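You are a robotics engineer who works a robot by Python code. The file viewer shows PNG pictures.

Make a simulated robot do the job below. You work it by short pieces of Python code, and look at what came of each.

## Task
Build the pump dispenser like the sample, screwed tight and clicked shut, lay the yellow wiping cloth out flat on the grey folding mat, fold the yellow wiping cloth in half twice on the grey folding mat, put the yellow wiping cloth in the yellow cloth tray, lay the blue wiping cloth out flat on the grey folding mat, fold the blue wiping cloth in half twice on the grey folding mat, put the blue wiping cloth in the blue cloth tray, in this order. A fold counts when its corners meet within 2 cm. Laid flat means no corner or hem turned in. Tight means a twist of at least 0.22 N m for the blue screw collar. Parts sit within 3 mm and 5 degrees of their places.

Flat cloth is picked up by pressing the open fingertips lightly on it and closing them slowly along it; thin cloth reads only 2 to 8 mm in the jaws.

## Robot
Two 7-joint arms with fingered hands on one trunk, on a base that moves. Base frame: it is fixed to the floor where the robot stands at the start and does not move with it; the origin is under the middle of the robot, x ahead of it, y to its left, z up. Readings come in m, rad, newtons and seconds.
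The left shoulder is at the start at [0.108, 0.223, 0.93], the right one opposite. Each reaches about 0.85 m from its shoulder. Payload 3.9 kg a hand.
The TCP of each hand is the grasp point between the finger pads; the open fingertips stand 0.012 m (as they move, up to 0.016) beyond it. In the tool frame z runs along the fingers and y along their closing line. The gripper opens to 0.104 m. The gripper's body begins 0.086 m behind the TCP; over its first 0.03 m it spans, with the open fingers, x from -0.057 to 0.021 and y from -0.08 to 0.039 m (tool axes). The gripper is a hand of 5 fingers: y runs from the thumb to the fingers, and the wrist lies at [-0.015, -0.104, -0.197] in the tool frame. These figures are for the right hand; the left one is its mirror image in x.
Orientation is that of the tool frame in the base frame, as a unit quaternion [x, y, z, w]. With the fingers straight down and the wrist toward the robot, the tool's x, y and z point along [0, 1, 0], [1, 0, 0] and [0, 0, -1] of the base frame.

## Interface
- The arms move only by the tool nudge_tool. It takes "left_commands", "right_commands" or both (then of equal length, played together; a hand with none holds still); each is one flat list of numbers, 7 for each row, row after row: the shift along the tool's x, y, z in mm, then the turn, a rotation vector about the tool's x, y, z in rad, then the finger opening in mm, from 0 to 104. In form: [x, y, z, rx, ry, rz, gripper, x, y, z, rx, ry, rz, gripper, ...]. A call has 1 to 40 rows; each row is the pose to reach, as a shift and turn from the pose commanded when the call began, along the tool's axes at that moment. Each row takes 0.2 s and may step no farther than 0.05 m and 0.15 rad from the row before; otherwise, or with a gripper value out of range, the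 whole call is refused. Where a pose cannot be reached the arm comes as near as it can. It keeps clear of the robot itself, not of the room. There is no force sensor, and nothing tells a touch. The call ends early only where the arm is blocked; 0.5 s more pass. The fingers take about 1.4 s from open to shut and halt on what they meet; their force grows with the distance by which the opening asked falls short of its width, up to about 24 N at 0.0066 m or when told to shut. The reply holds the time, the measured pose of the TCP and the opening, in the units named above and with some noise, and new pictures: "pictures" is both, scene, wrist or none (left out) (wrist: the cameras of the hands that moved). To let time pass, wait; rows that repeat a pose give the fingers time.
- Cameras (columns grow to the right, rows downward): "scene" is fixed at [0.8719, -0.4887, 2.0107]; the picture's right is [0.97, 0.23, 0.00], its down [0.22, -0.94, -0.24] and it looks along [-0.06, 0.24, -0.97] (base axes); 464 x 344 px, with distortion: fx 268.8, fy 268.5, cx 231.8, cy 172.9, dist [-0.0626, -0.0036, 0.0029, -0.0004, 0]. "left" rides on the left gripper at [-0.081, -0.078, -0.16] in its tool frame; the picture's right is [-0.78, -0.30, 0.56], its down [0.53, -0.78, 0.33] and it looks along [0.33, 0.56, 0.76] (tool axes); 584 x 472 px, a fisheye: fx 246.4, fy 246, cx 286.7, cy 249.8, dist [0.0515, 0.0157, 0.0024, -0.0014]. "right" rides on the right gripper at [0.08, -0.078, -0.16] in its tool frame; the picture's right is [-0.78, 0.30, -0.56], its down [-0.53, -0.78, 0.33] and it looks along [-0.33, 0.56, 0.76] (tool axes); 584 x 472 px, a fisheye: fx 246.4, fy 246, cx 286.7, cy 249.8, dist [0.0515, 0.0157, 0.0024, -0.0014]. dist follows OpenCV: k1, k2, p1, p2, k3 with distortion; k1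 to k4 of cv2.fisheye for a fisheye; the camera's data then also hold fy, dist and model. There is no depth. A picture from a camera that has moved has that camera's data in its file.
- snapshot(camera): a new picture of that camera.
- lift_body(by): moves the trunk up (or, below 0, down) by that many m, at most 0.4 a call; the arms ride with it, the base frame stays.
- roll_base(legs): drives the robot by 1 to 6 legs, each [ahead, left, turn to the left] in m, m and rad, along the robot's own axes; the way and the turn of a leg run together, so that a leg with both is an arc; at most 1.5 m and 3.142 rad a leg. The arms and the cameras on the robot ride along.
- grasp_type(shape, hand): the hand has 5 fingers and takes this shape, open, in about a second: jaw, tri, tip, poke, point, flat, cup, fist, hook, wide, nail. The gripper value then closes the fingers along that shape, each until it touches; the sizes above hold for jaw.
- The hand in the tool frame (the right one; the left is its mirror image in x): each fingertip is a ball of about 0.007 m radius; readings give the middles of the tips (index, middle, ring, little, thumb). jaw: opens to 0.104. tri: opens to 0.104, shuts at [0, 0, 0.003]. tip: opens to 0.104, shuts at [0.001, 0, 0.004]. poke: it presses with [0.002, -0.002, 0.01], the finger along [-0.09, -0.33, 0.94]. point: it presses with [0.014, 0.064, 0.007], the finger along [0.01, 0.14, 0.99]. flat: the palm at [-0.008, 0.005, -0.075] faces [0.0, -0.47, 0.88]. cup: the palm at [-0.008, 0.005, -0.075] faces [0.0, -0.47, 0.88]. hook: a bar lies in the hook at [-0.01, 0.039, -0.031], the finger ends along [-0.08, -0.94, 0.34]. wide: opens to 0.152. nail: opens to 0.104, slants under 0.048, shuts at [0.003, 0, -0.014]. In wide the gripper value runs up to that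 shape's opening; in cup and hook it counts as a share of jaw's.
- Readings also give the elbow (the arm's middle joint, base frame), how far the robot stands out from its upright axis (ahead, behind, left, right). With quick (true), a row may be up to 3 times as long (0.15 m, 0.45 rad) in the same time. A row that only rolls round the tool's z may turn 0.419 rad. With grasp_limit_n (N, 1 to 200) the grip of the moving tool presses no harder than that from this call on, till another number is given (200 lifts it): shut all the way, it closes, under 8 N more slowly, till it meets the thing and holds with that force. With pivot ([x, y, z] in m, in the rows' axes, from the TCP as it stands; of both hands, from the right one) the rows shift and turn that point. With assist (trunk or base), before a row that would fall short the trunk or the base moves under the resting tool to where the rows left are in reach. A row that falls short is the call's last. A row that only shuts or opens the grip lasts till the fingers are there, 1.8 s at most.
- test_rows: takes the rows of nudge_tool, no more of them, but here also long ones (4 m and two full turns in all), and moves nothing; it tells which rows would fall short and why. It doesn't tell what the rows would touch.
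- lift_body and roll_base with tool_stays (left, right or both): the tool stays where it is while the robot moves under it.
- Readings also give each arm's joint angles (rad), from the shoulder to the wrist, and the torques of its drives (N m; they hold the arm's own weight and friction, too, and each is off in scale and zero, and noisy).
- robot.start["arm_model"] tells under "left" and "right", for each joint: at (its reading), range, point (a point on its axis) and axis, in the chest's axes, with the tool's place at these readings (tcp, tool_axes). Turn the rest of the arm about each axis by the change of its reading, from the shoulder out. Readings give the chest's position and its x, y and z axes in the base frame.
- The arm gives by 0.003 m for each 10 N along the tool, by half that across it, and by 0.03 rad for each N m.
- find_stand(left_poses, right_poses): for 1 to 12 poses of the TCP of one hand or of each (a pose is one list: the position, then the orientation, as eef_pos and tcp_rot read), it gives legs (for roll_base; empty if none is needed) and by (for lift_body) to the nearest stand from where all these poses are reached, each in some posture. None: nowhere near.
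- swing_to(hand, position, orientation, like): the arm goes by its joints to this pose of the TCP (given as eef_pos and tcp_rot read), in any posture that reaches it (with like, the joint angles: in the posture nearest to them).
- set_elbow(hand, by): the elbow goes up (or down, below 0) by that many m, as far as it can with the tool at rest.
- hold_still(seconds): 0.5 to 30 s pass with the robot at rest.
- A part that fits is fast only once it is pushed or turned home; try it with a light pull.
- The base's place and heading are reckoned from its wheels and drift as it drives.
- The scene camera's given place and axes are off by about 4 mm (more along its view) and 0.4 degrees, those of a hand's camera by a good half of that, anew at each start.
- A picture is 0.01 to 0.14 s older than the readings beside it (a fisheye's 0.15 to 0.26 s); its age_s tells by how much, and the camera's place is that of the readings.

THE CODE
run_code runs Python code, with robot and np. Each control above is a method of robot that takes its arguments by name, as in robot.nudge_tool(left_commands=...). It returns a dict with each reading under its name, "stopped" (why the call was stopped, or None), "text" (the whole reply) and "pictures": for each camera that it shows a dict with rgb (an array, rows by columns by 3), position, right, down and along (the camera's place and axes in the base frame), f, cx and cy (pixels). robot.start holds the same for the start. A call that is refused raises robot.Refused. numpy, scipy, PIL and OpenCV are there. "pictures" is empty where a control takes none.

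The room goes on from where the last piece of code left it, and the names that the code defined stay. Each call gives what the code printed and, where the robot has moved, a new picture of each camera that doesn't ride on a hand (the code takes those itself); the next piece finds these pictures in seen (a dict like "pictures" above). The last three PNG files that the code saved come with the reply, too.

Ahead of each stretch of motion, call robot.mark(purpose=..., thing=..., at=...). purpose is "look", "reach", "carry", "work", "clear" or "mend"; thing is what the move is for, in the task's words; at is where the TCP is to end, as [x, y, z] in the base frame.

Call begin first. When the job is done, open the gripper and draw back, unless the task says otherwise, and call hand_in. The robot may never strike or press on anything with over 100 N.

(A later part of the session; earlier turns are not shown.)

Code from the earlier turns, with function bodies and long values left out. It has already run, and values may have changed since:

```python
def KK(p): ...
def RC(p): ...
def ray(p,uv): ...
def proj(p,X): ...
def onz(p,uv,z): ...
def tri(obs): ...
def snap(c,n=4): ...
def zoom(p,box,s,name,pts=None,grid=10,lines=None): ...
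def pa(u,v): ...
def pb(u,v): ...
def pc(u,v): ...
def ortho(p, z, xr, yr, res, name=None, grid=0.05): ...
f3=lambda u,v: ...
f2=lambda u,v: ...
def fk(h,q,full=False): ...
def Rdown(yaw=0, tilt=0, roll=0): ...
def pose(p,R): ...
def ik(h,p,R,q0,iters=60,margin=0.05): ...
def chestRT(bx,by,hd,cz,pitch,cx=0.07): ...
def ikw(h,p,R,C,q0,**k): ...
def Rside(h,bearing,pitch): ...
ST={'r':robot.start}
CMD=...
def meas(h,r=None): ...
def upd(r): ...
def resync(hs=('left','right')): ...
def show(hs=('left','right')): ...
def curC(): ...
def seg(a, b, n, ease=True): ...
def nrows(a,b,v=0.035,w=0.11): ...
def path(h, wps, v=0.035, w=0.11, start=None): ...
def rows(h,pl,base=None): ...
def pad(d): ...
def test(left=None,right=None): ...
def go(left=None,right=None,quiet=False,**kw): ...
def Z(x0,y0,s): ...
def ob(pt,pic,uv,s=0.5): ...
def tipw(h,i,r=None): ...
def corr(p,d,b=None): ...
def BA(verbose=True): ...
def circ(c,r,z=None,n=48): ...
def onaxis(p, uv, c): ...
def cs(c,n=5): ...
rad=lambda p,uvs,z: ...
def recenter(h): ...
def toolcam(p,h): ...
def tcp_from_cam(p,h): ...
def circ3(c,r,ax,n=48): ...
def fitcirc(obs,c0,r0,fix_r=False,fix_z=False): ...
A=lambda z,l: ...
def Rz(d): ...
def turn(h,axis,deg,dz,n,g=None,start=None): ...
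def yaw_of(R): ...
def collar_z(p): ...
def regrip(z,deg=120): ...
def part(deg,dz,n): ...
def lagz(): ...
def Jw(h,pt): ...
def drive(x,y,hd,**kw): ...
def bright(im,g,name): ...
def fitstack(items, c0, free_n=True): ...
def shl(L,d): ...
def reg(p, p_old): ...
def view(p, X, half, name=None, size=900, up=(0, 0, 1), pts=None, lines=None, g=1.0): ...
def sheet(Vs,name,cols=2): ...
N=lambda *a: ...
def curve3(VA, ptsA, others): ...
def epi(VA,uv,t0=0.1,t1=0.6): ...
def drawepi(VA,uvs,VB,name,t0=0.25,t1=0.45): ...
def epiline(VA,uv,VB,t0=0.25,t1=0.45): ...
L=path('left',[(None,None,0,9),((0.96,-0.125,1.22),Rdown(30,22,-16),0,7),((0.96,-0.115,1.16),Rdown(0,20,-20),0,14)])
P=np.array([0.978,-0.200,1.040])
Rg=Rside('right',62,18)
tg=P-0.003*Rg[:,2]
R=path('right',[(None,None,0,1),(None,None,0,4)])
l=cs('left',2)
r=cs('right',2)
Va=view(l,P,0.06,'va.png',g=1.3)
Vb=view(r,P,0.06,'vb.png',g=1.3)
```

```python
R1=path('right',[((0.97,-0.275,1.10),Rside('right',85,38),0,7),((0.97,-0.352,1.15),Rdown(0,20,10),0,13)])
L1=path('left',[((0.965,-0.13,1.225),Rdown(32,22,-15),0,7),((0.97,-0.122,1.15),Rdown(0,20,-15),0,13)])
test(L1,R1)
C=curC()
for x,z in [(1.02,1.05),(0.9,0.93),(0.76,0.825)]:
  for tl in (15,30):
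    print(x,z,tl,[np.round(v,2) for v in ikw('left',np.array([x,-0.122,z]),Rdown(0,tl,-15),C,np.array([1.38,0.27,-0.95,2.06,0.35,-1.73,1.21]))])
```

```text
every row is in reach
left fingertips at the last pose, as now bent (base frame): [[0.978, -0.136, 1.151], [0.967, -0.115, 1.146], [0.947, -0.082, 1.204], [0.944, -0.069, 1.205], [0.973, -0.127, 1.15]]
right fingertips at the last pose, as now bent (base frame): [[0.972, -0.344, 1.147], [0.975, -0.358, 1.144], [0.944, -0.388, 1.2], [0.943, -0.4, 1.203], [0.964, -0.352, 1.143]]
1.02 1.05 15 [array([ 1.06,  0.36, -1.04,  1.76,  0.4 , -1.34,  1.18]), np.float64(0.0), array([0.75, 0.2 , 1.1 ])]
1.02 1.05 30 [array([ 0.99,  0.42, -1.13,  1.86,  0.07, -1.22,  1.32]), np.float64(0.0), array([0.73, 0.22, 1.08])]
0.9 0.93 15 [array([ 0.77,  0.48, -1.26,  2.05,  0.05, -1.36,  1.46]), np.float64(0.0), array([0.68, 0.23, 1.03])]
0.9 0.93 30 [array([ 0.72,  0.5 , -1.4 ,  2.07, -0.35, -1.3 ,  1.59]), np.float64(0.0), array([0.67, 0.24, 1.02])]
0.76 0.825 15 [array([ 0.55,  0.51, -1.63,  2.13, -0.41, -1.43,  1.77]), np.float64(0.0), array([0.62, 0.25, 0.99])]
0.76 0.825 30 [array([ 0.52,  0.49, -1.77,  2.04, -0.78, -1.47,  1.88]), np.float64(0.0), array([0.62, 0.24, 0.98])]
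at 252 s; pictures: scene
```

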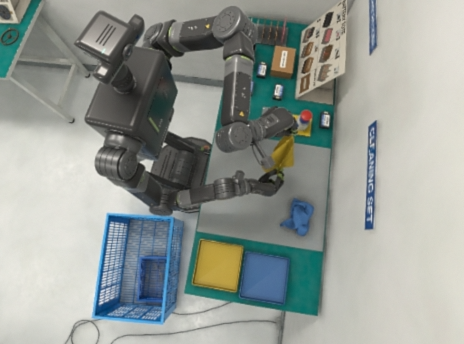

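```python
robot.mark(purpose='work',thing='yellow wiping cloth (spread it)',at=[0.97,-0.352,1.15])
go(L1,R1)
l=cs('left',1); r=cs('right',1); s=cs('scene',1)
X=np.array([0.97,-0.237,1.04])
Va=view(l,X,0.2,'va.png',g=1.2); Vb=view(r,X,0.2,'vb.png',g=1.2); Vs=view(s,X,0.25,'vs.png',up=(1,0,0))
```

```text
left [ 0.9699 -0.1238  1.1511] err mm [-0.1 -1.8  1.1] rot [-0.002  0.001  0.001] w 0.0002 q [ 1.98  0.48 -1.87  2.    0.78 -1.13  1.89] tau [14.29, -0.1, 7.1, -1.12, -1.02, -0.01, 0.1] elb [0.7481, 0.238, 1.3597]
right [ 0.9703 -0.353   1.1484] err mm [ 0.3 -1.  -1.6] rot [ 0.     0.006 -0.004] w 0.0 q [ 0.86  0.83 -0.45  2.11 -2.4   1.44 -2.36] tau [12.58, 5.3, 6.24, 1.82, -0.52, -0.86, 0.08] elb [0.6491, -0.5784, 1.1093]
t 257.2 base [0.4604, -0.1194, -0.011] chest [0.4312, -0.1197, 1.244]
at 258 s; pictures: scene, va.png, vb.png, vs.png
```

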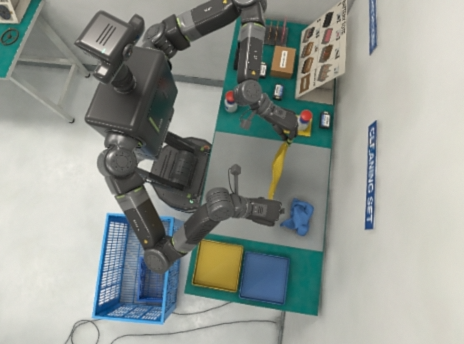

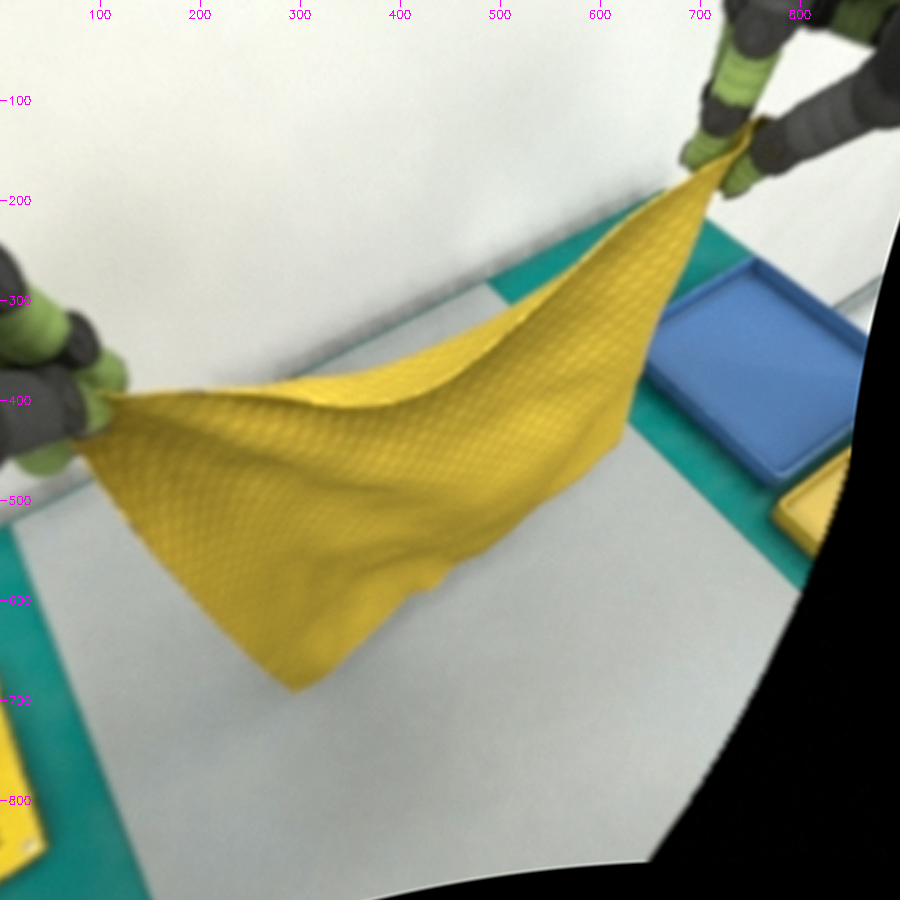

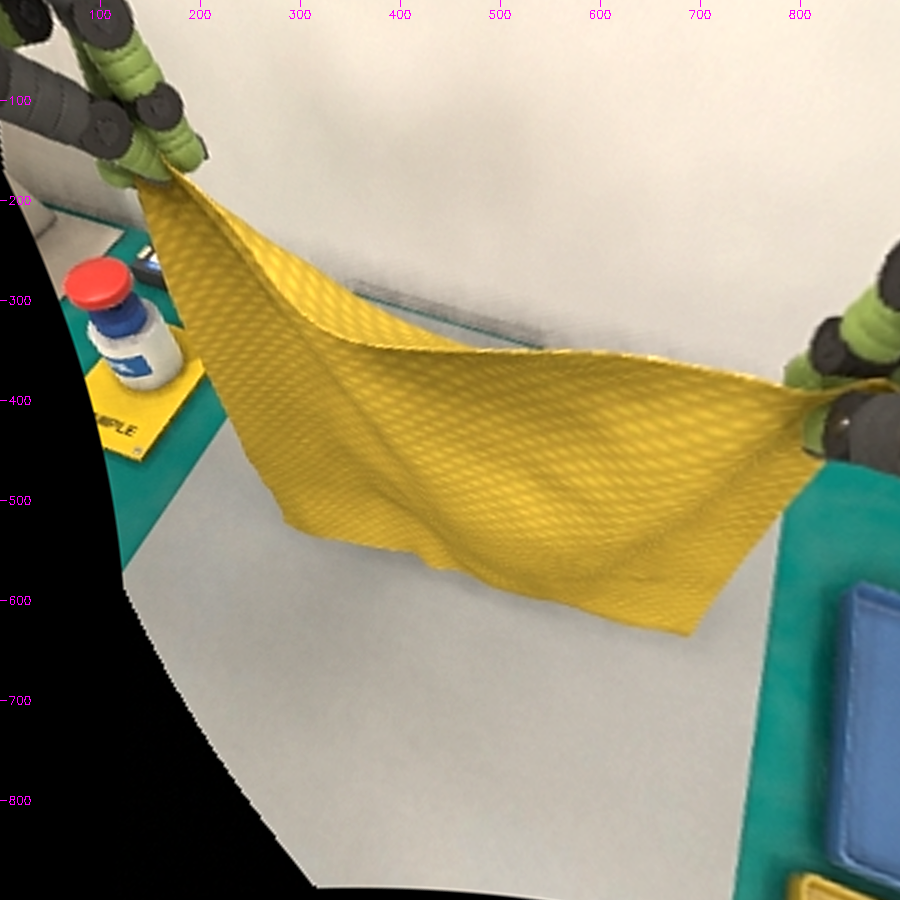

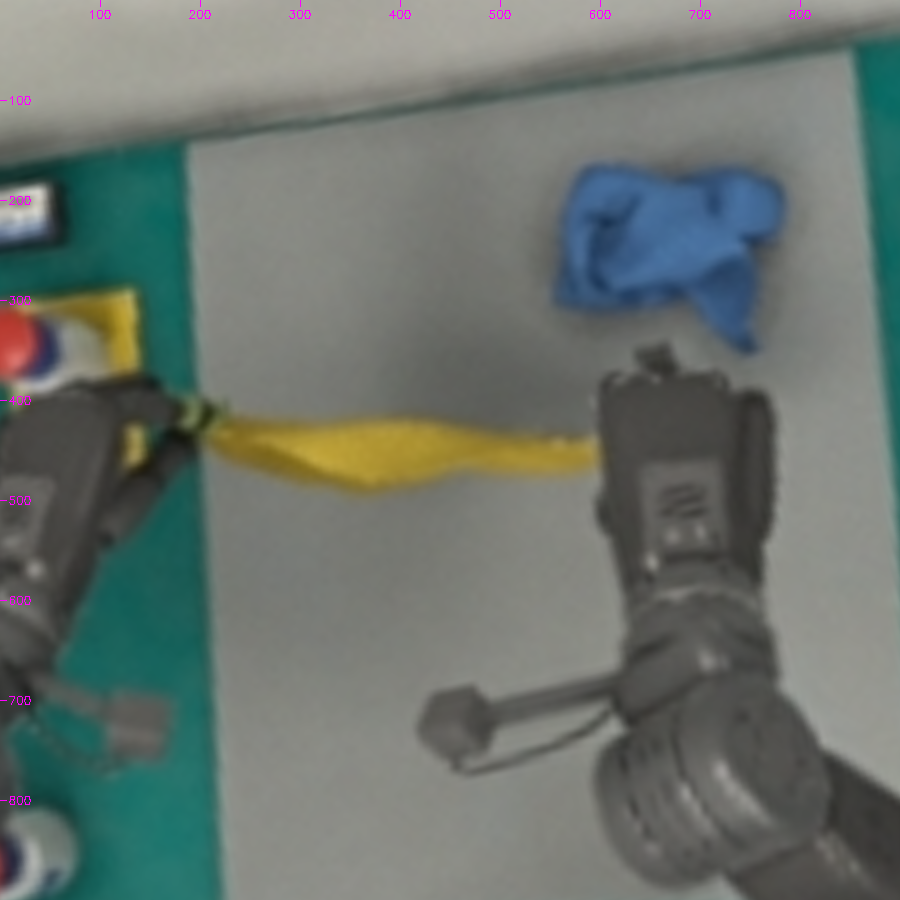

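```python
print('C',tri([(Va,(297,692)),(Vb,(287,523))]))
print('B',tri([(Va,(622,438)),(Vb,(690,636))]))
print('Atip',tri([(Va,(768,117)),(Vb,(890,384))]))
pa=[(110,396),(200,395),(280,402),(350,407),(420,391),(480,346),(540,291),(600,236),(660,195),(715,168)]
pb=[(170,165),(220,215),(260,270),(300,315),(350,342),(420,349),(500,351),(600,352),(700,367),(800,390)]
c=curve3(Va,pa,[(Vb,pb)])
print(c)
```

```text
C (array([ 0.9534, -0.1235,  0.8886]), [array([0.4, 0.8]), array([ 0.4, -0.7])])
B (array([ 0.9857, -0.3834,  0.9113]), [array([0.4, 0.6]), array([ 0.3, -0.8])])
Atip (array([ 0.9621, -0.3534,  1.1635]), [array([-0.6, -3.3]), array([-2.4,  4.1])])
[[ 0.9706 -0.1346  1.1509  0.0006]
 [ 0.9631 -0.1546  1.1461  0.    ]
 [ 0.9551 -0.1728  1.1395  0.0002]
 [ 0.9964 -0.2042  1.0647  0.0002]
 [ 0.9418 -0.2099  1.1343  0.0001]
 [ 0.9212 -0.2159  1.1712  0.0001]
 [ 0.9541 -0.2607  1.138   0.0001]
 [ 0.9024 -0.2264  1.2122  0.0001]
 [ 0.9568 -0.3066  1.154   0.0001]
 [ 0.9459 -0.3135  1.1677  0.0001]]
at 258 s; pictures: none, as the robot has not moved
```

```python
def laypath(x0=1.01,yl=-0.118,yr=-0.358,zl=1.068,zr=1.046,xl=0.738,xr=0.758,ze=0.829):
    prof=[(0.0,0.0,20,7),(0.15,0.07,20,3),(0.37,0.24,22,3),(0.62,0.53,25,4),(0.84,0.81,28,4),(1.0,1.0,30,4)]
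    wl=[((x0+(xl-x0)*a,yl,zl+(ze-zl)*b),Rdown(0,t,-15),0,n) for a,b,t,n in prof]
    wr=[((x0+(xr-x0)*a,yr,zr+(ze-zr)*b),Rdown(0,t,10),0,n) for a,b,t,n in prof]
    return wl,wr
wl,wr=laypath()
L=path('left',wl); R=path('right',wr)
print(type(L),len(L))
test(L,R)
for row in L[:] if isinstance(L,list) else []:
    print(np.round(row[0],3) if isinstance(row,(list,tuple)) else row)
```

```text
<class 'list'> 25
every row is in reach
left fingertips at the last pose, as now bent (base frame): [[0.745, -0.133, 0.833], [0.735, -0.113, 0.825], [0.705, -0.08, 0.878], [0.703, -0.067, 0.879], [0.74, -0.125, 0.83]]
right fingertips at the last pose, as now bent (base frame): [[0.76, -0.349, 0.827], [0.762, -0.366, 0.824], [0.724, -0.394, 0.878], [0.722, -0.407, 0.88], [0.753, -0.359, 0.821]]
[ 0.974 -0.122  1.142]
[ 0.98  -0.121  1.13 ]
[ 0.986 -0.12   1.116]
[ 0.994 -0.12   1.102]
[ 1.    -0.119  1.088]
[ 1.006 -0.118  1.076]
[ 1.01  -0.118  1.068]
[ 0.996 -0.118  1.062]
[ 0.983 -0.118  1.057]
[ 0.969 -0.118  1.051]
[ 0.949 -0.118  1.038]
[ 0.929 -0.118  1.024]
[ 0.909 -0.118  1.011]
[ 0.896 -0.118  0.997]
[ 0.875 -0.118  0.976]
[ 0.855 -0.118  0.955]
[ 0.841 -0.118  0.941]
[ 0.829 -0.118  0.928]
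[ 0.811 -0.118  0.908]
[ 0.794 -0.118  0.888]
[ 0.782 -0.118  0.874]
[ 0.773 -0.118  0.865]
[ 0.76  -0.118  0.852]
[ 0.747 -0.118  0.838]
[ 0.738 -0.118  0.829]
at 260 s; pictures: scene
```

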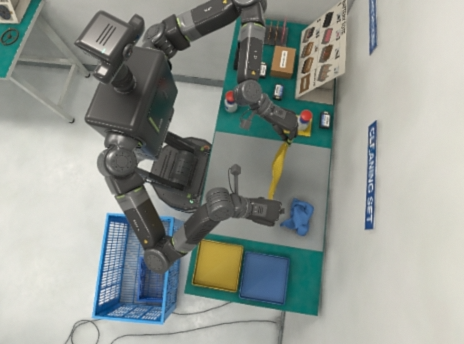

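```python
from scipy.interpolate import PchipInterpolator
from scipy.spatial.transform import Rotation as Rot, Slerp
def spl(h,wps,ease=(1,1)):
    # smooth path through waypoints (p,R,g,n)
    p0,R0,g0=CMD[h]; Ps=[np.array(p0,float)];Rs=[R0];gs=[g0];T=[0]
    for p,Rm,g,n in wps:
        Ps.append(Ps[-1] if p is None else np.array(p,float)); Rs.append(Rs[-1] if Rm is None else Rm); gs.append(gs[-1] if g is None else g); T.append(T[-1]+n)
    T=np.array(T,float); Ps=np.array(Ps)
    from scipy.interpolate import CubicHermiteSpline
    d=PchipInterpolator(T,Ps).derivative()(T)
    if ease[0]: d[0]*=0.3
    if ease[1]: d[-1]*=0.3
    f=CubicHermiteSpline(T,Ps,d); sl=Slerp(T,Rot.from_matrix(np.array(Rs)))
    return [[f(t),sl(t).as_matrix(),float(np.interp(t,T,gs))] for t in range(1,int(T[-1])+1)]
print(type(L[0]),len(L[0]))
robot.mark(purpose='work',thing='yellow wiping cloth (lay it flat on the grey folding mat)',at=[0.758,-0.358,0.829])
L=spl('left',wl[:4]); R=spl('right',wr[:4])
go(L,R)
l=cs('left',1); r=cs('right',1); s=cs('scene',1)
X=np.array([0.93,-0.237,0.83])
Va=view(l,X,0.2,'va.png',g=1.2); Vb=view(r,X,0.2,'vb.png',g=1.2); Vs=view(s,X,0.25,'vs.png',up=(1,0,0))
```

```text
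<class 'tuple'> 3
left [ 0.8415 -0.1196  0.9425] err mm [ 0.1 -1.6  1.2] rot [0.001 0.008 0.006] w 0.0002 q [ 1.47  0.33 -2.18  2.26  0.02 -1.61  2.33] tau [12.24, 0.46, 5.33, 2.59, -0.93, -0.35, 0.07] elb [0.7819, 0.1936, 1.202]
right [ 0.8546 -0.3579  0.9289] err mm [ 0.8  0.1 -2.1] rot [ 0.001  0.002 -0.009] w 0.0 q [-0.27  0.48 -0.01  2.33 -2.87  0.9  -2.72] tau [4.24, 5.3, 3.4, 6.17, -0.2, -0.96, 0.07] elb [0.4078, -0.4939, 0.9632]
t 264.8 base [0.4604, -0.1194, -0.011] chest [0.4295, -0.1211, 1.2432]
at 265 s; pictures: scene, va.png, vb.png, vs.png
```

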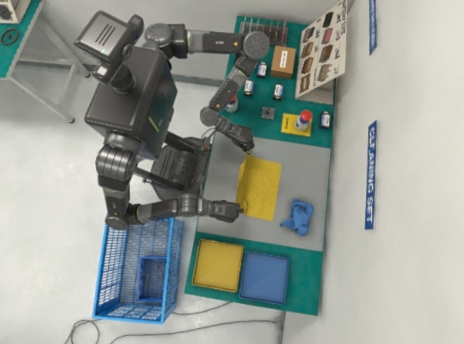

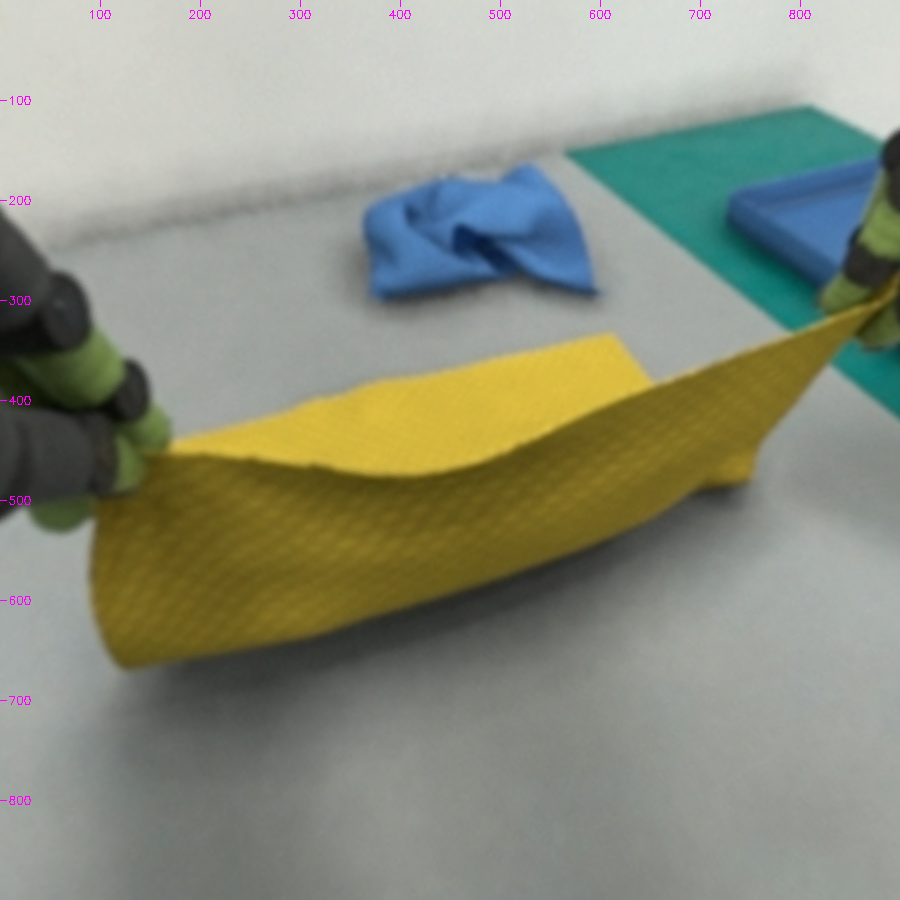

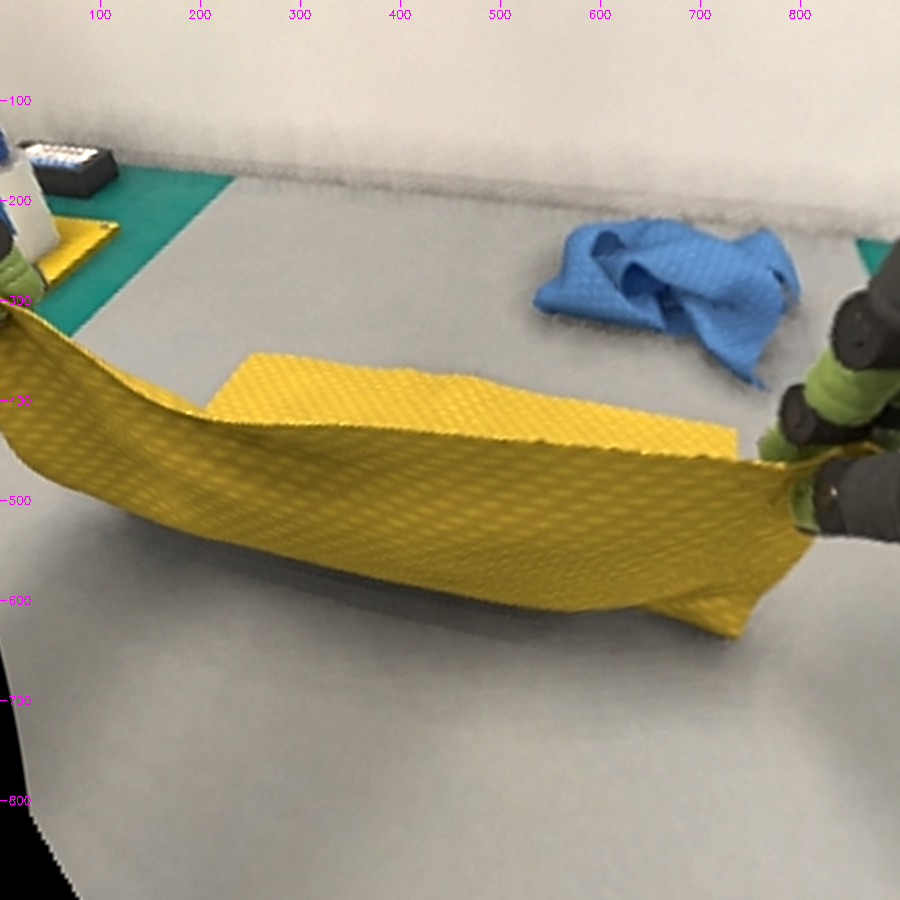

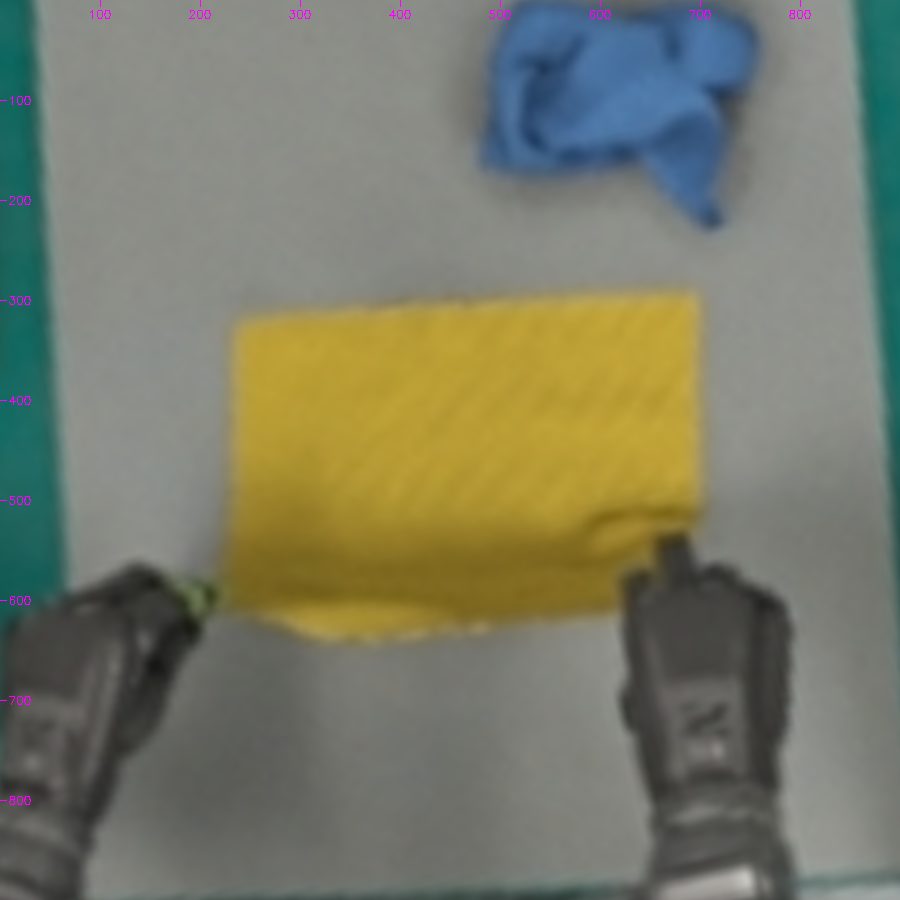

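```python
lb1,rb1=l,r
print('C',tri([(Vs,(236,322)),(Vb,(252,353))]), onz(Vs,(236,322),0.804), onz(Vb,(252,353),0.804))
print('B',tri([(Va,(614,333)),(Vb,(738,429))]), onz(Vs,(700,292),0.804))
print('blue tip',tri([(Va,(602,293)),(Vb,(766,387))]))
wl2=[((0.78,-0.117,0.875),Rdown(0,28,-15),0,5),((0.728,-0.116,0.829),Rdown(0,28,-15),0,5)]
wr2=[((0.795,-0.359,0.868),Rdown(0,28,10),0,5),((0.752,-0.360,0.829),Rdown(0,28,10),0,5)]
L=spl('left',wl2); R=spl('right',wr2)
test(L,R)
```

```text
C (array([ 1.0058, -0.0983,  0.7998]), [array([-7.3,  3.3]), array([8.2, 0.8])]) [ 1.0072 -0.1041  0.804 ] [ 1.0001 -0.0968  0.804 ]
B (array([ 1.0112, -0.3657,  0.8064]), [array([0.2, 1.6]), array([ 0.5, -1.7])]) [ 1.0178 -0.3736  0.804 ]
blue tip (array([ 1.0546, -0.3808,  0.8036]), [array([0.2, 1.5]), array([ 0.5, -1.6])])
every row is in reach
left fingertips at the last pose, as now bent (base frame): [[0.735, -0.13, 0.832], [0.725, -0.111, 0.826], [0.697, -0.078, 0.879], [0.694, -0.065, 0.88], [0.73, -0.123, 0.83]]
right fingertips at the last pose, as now bent (base frame): [[0.754, -0.351, 0.827], [0.756, -0.368, 0.824], [0.72, -0.396, 0.879], [0.718, -0.409, 0.881], [0.746, -0.36, 0.821]]
at 265 s; pictures: scene
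```

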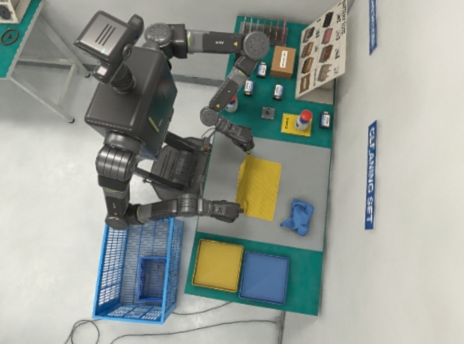

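```python
wl2=[((0.78,-0.114,0.875),Rdown(0,28,-15),0,5),((0.730,-0.111,0.827),Rdown(0,28,-15),0,5)]
wr2=[((0.795,-0.359,0.868),Rdown(0,28,10),0,5),((0.753,-0.359,0.829),Rdown(0,28,10),0,5)]
go(spl('left',wl2),spl('right',wr2))
l=cs('left',1); r=cs('right',1); s=cs('scene',1)
X=np.array([0.83,-0.237,0.81])
Va=view(l,X,0.2,'va.png',g=1.2); Vb=view(r,X,0.2,'vb.png',g=1.2); Vs=view(s,np.array([0.87,-0.237,0.81]),0.22,'vs.png',up=(1,0,0))
```

```text
left [ 0.7288 -0.1139  0.8285] err mm [-1.2 -2.9  1.5] rot [-0.005  0.008  0.003] w 0.0002 q [ 0.75  0.42 -2.09  2.12 -0.66 -1.71  2.07] tau [8.05, 0.37, 3.36, 5.3, -1.0, -0.14, 0.11] elb [0.6724, 0.2238, 1.0124]
right [ 0.7527 -0.3586  0.8292] err mm [-0.3  0.4  0.2] rot [-0.001  0.004 -0.007] w 0.0 q [-0.73  0.32  0.04  2.22 -2.88  0.33 -2.97] tau [-1.23, 4.13, 2.79, 6.76, 0.08, -1.12, 0.11] elb [0.2767, -0.4483, 0.9993]
t 268.4 base [0.4604, -0.1194, -0.011] chest [0.4283, -0.1208, 1.242]
at 268 s; pictures: scene, va.png, vb.png, vs.png
```

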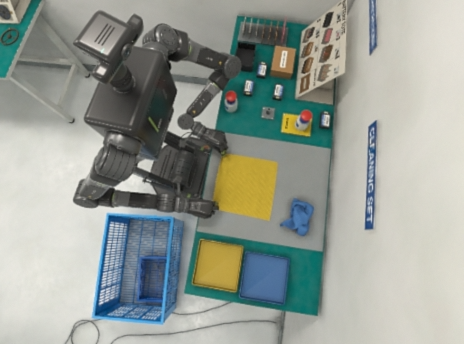

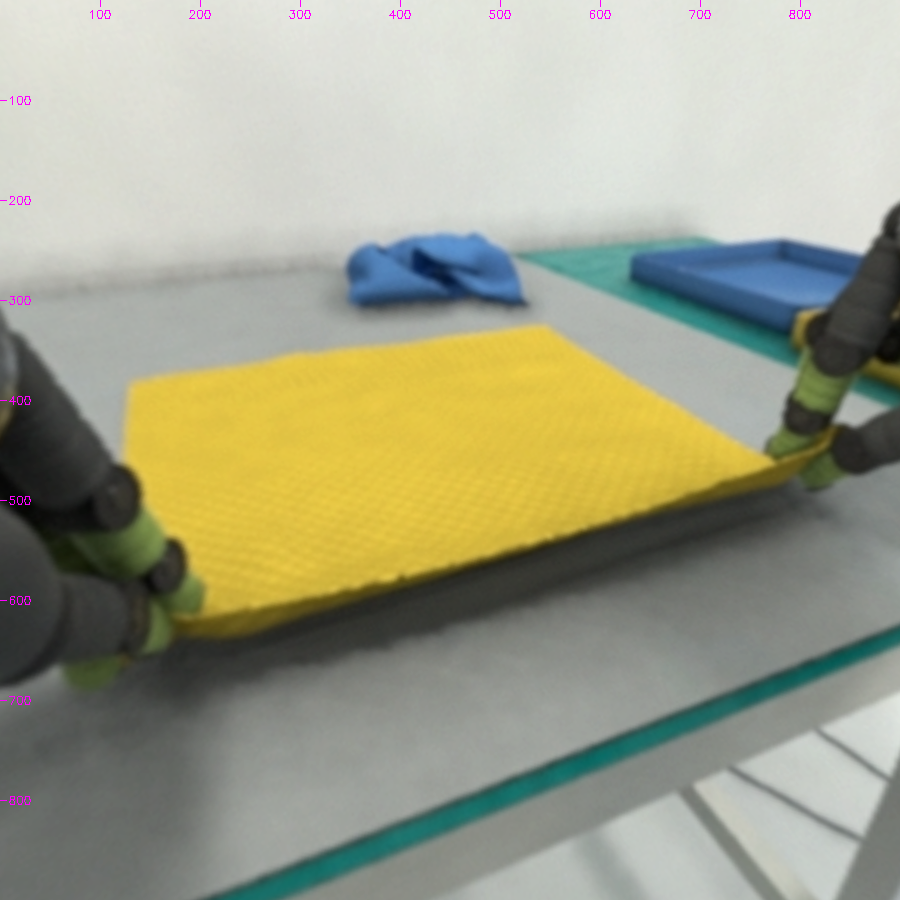

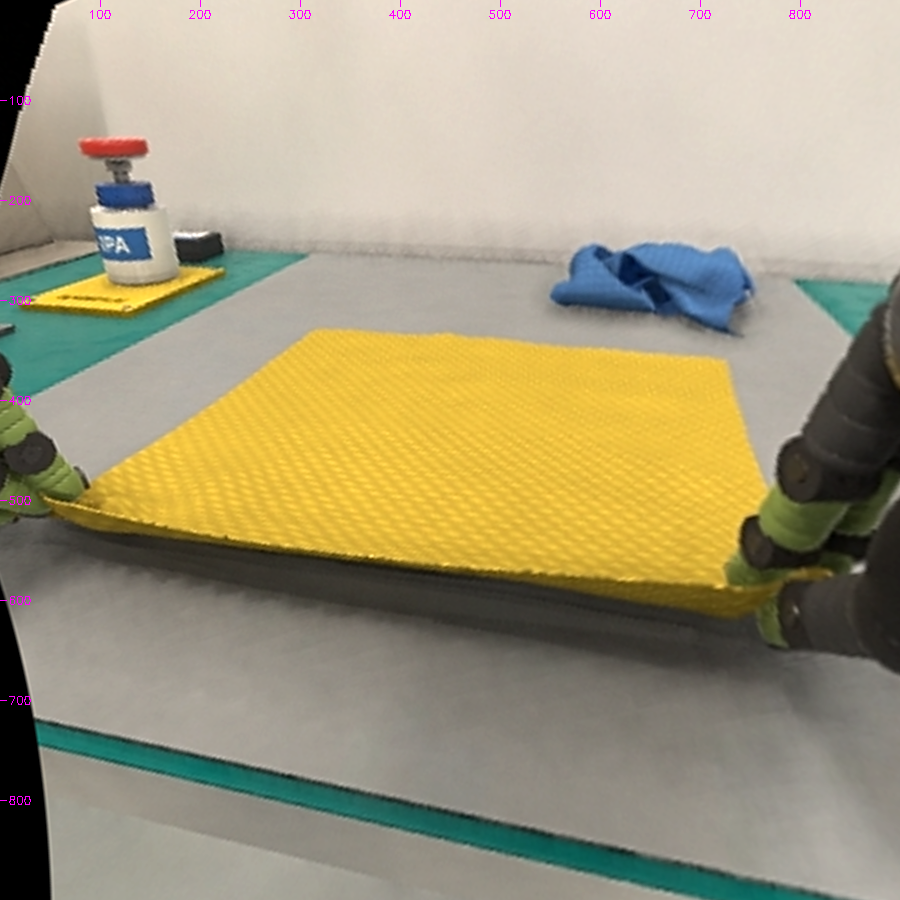

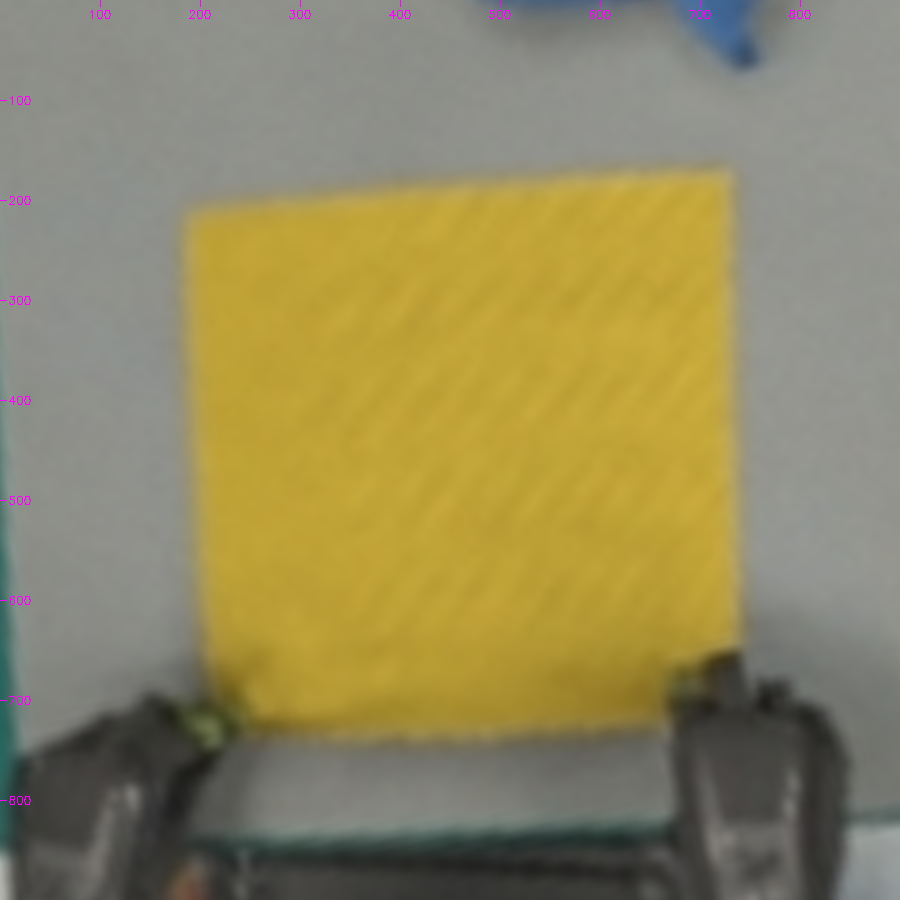

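```python
robot.mark(purpose='clear',thing='yellow wiping cloth',at=[0.76,-0.39,0.90])
wl=[(None,None,30,1),(None,None,30,2),((0.718,-0.083,0.830),Rdown(0,26,-15),30,4),((0.76,-0.085,0.90),Rdown(0,14,-10),30,5)]
wr=[(None,None,30,1),(None,None,30,2),((0.738,-0.392,0.832),Rdown(0,26,10),30,4),((0.78,-0.39,0.90),Rdown(0,14,6),30,5)]
L=spl('left',wl); R=spl('right',wr)
test(L,R)
```

```text
every row is in reach
left fingertips at the last pose, as now bent (base frame): [[0.766, -0.101, 0.9], [0.755, -0.079, 0.898], [0.741, -0.052, 0.959], [0.738, -0.039, 0.962], [0.761, -0.092, 0.9]]
right fingertips at the last pose, as now bent (base frame): [[0.781, -0.381, 0.897], [0.783, -0.399, 0.894], [0.761, -0.422, 0.959], [0.759, -0.434, 0.962], [0.773, -0.391, 0.894]]
at 268 s; pictures: scene
```

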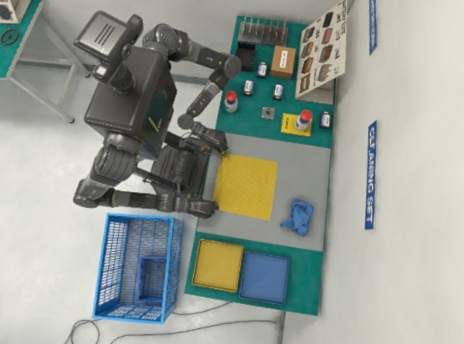

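```python
go(spl('left',wl[:3]),spl('right',wr[:3]))
print(ST['r']['left_fingertips'])
l=cs('left',1); r=cs('right',1); s=cs('scene',1)
Va=view(l,np.array([0.75,-0.12,0.81]),0.07,'va.png',g=1.2); Vb=view(r,np.array([0.76,-0.36,0.81]),0.07,'vb.png',g=1.2); Vs=view(s,np.array([0.87,-0.237,0.81]),0.22,'vs.png',up=(1,0,0))
```

```text
left [ 0.7161 -0.0856  0.8319] err mm [-1.9 -2.6  1.9] rot [-0.01  -0.     0.004] w 0.0299 q [ 0.7   0.55 -2.06  2.19 -0.72 -1.66  2.04] tau [6.71, 1.54, 2.75, 5.47, -1.05, -0.23, 0.1] elb [0.6519, 0.259, 1.0185]
right [ 0.7368 -0.3926  0.8315] err mm [-1.2 -0.6 -0.5] rot [-0.     0.    -0.005] w 0.0285 q [-0.8   0.44  0.12  2.22 -2.79  0.3  -2.92] tau [-1.51, 4.08, 3.15, 6.56, -0.05, -1.0, 0.05] elb [0.2674, -0.4825, 1.0225]
t 271.1 base [0.4604, -0.1194, -0.011] chest [0.4279, -0.1202, 1.2447]
[[-0.0087, 0.0221, 0.0043], [0.0094, 0.0222, 0.0043], [0.0242, -0.0066, -0.0547], [0.0356, -0.0079, -0.0625], [0.0007, -0.0226, 0.0034]]
at 271 s; pictures: scene, va.png, vb.png, vs.png
```

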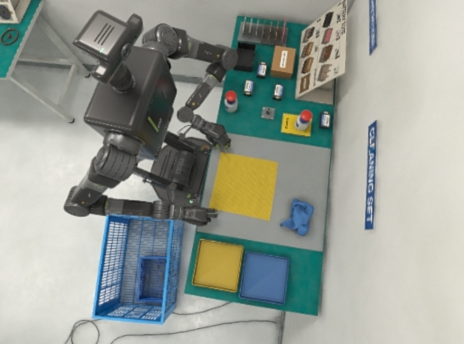

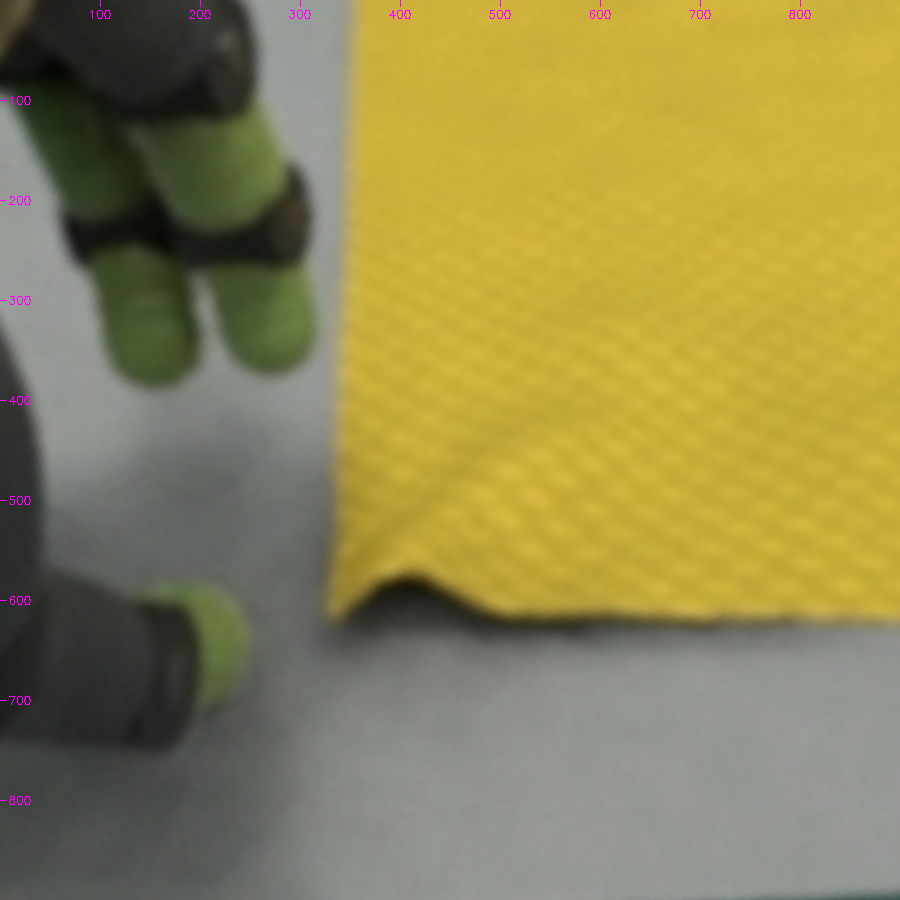

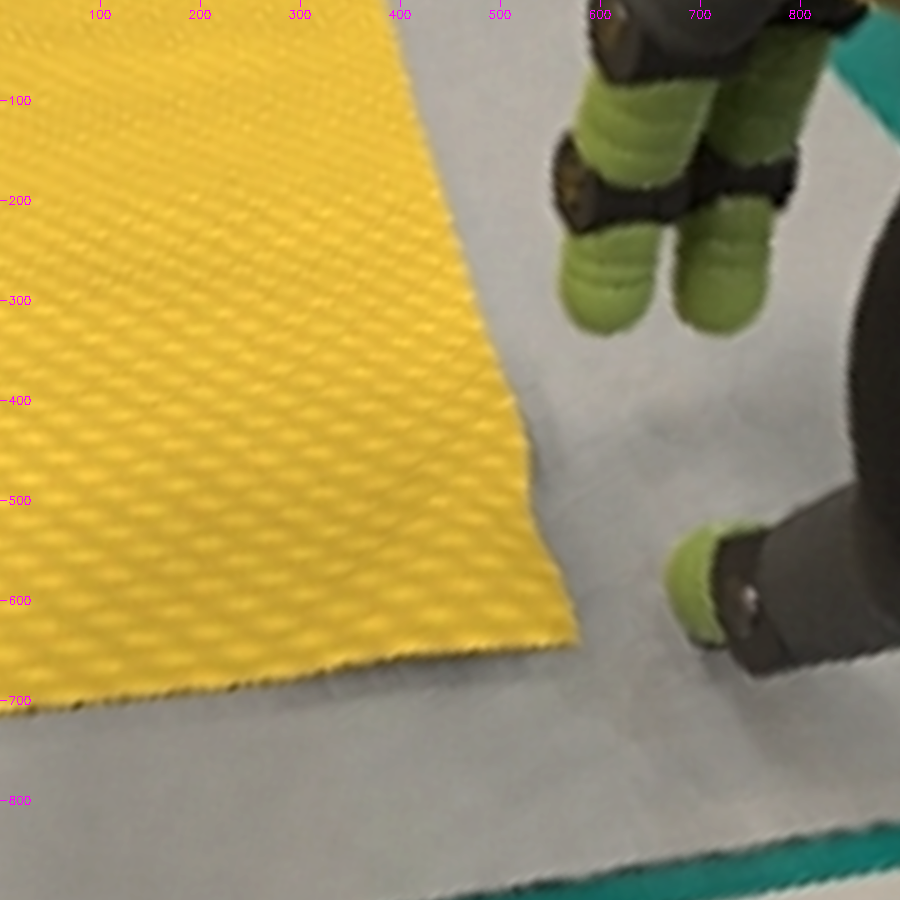

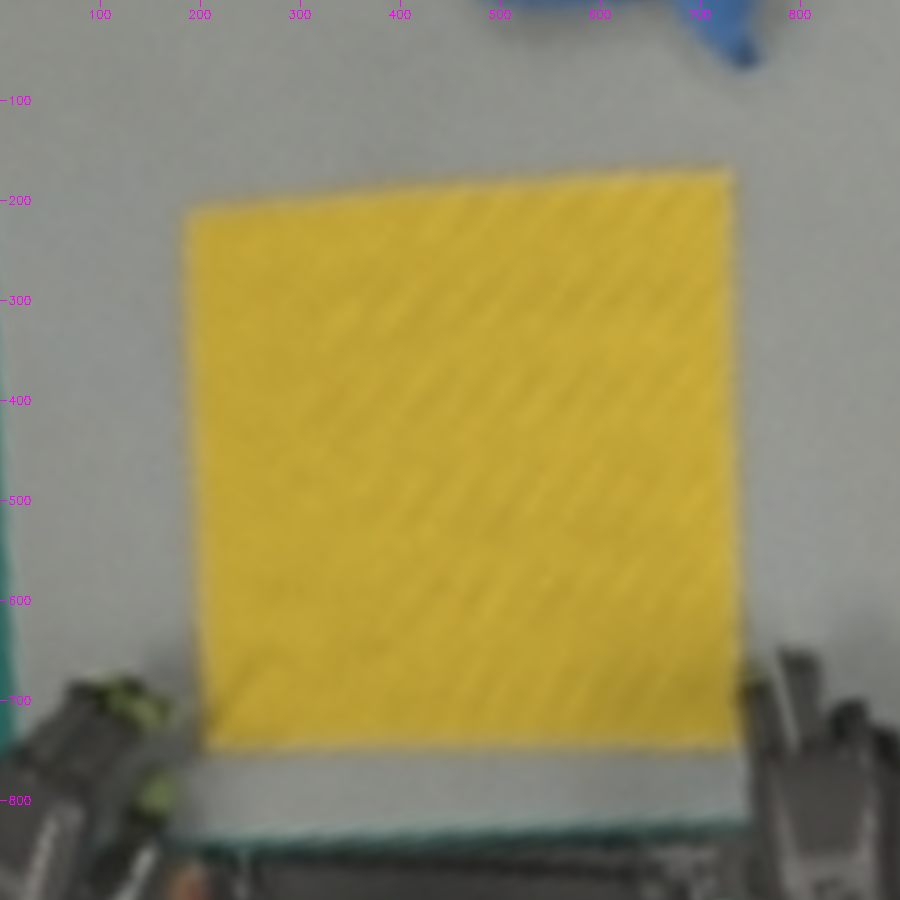

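```python
print('D',onz(Va,(328,622),0.8045),'A',onz(Vb,(580,645),0.8045))
l=cs('left',4); r=cs('right',4); s=cs('scene',6)
Vc=view(l,np.array([0.995,-0.10,0.804]),0.04); Vd=view(r,np.array([0.995,-0.10,0.804]),0.04)
Ve=view(l,np.array([1.005,-0.368,0.804]),0.04); Vf=view(r,np.array([1.005,-0.368,0.804]),0.04)
sheet([Vc,Vd,Ve,Vf],'va.png',2)
ortho(s,0.804,(0.68,1.08),(-0.44,-0.04),0.0004,'vs.png')
```

```text
D [ 0.7182 -0.103   0.8045] A [ 0.7224 -0.3735  0.8045]
at 271 s; pictures: va.png, vs.png
```

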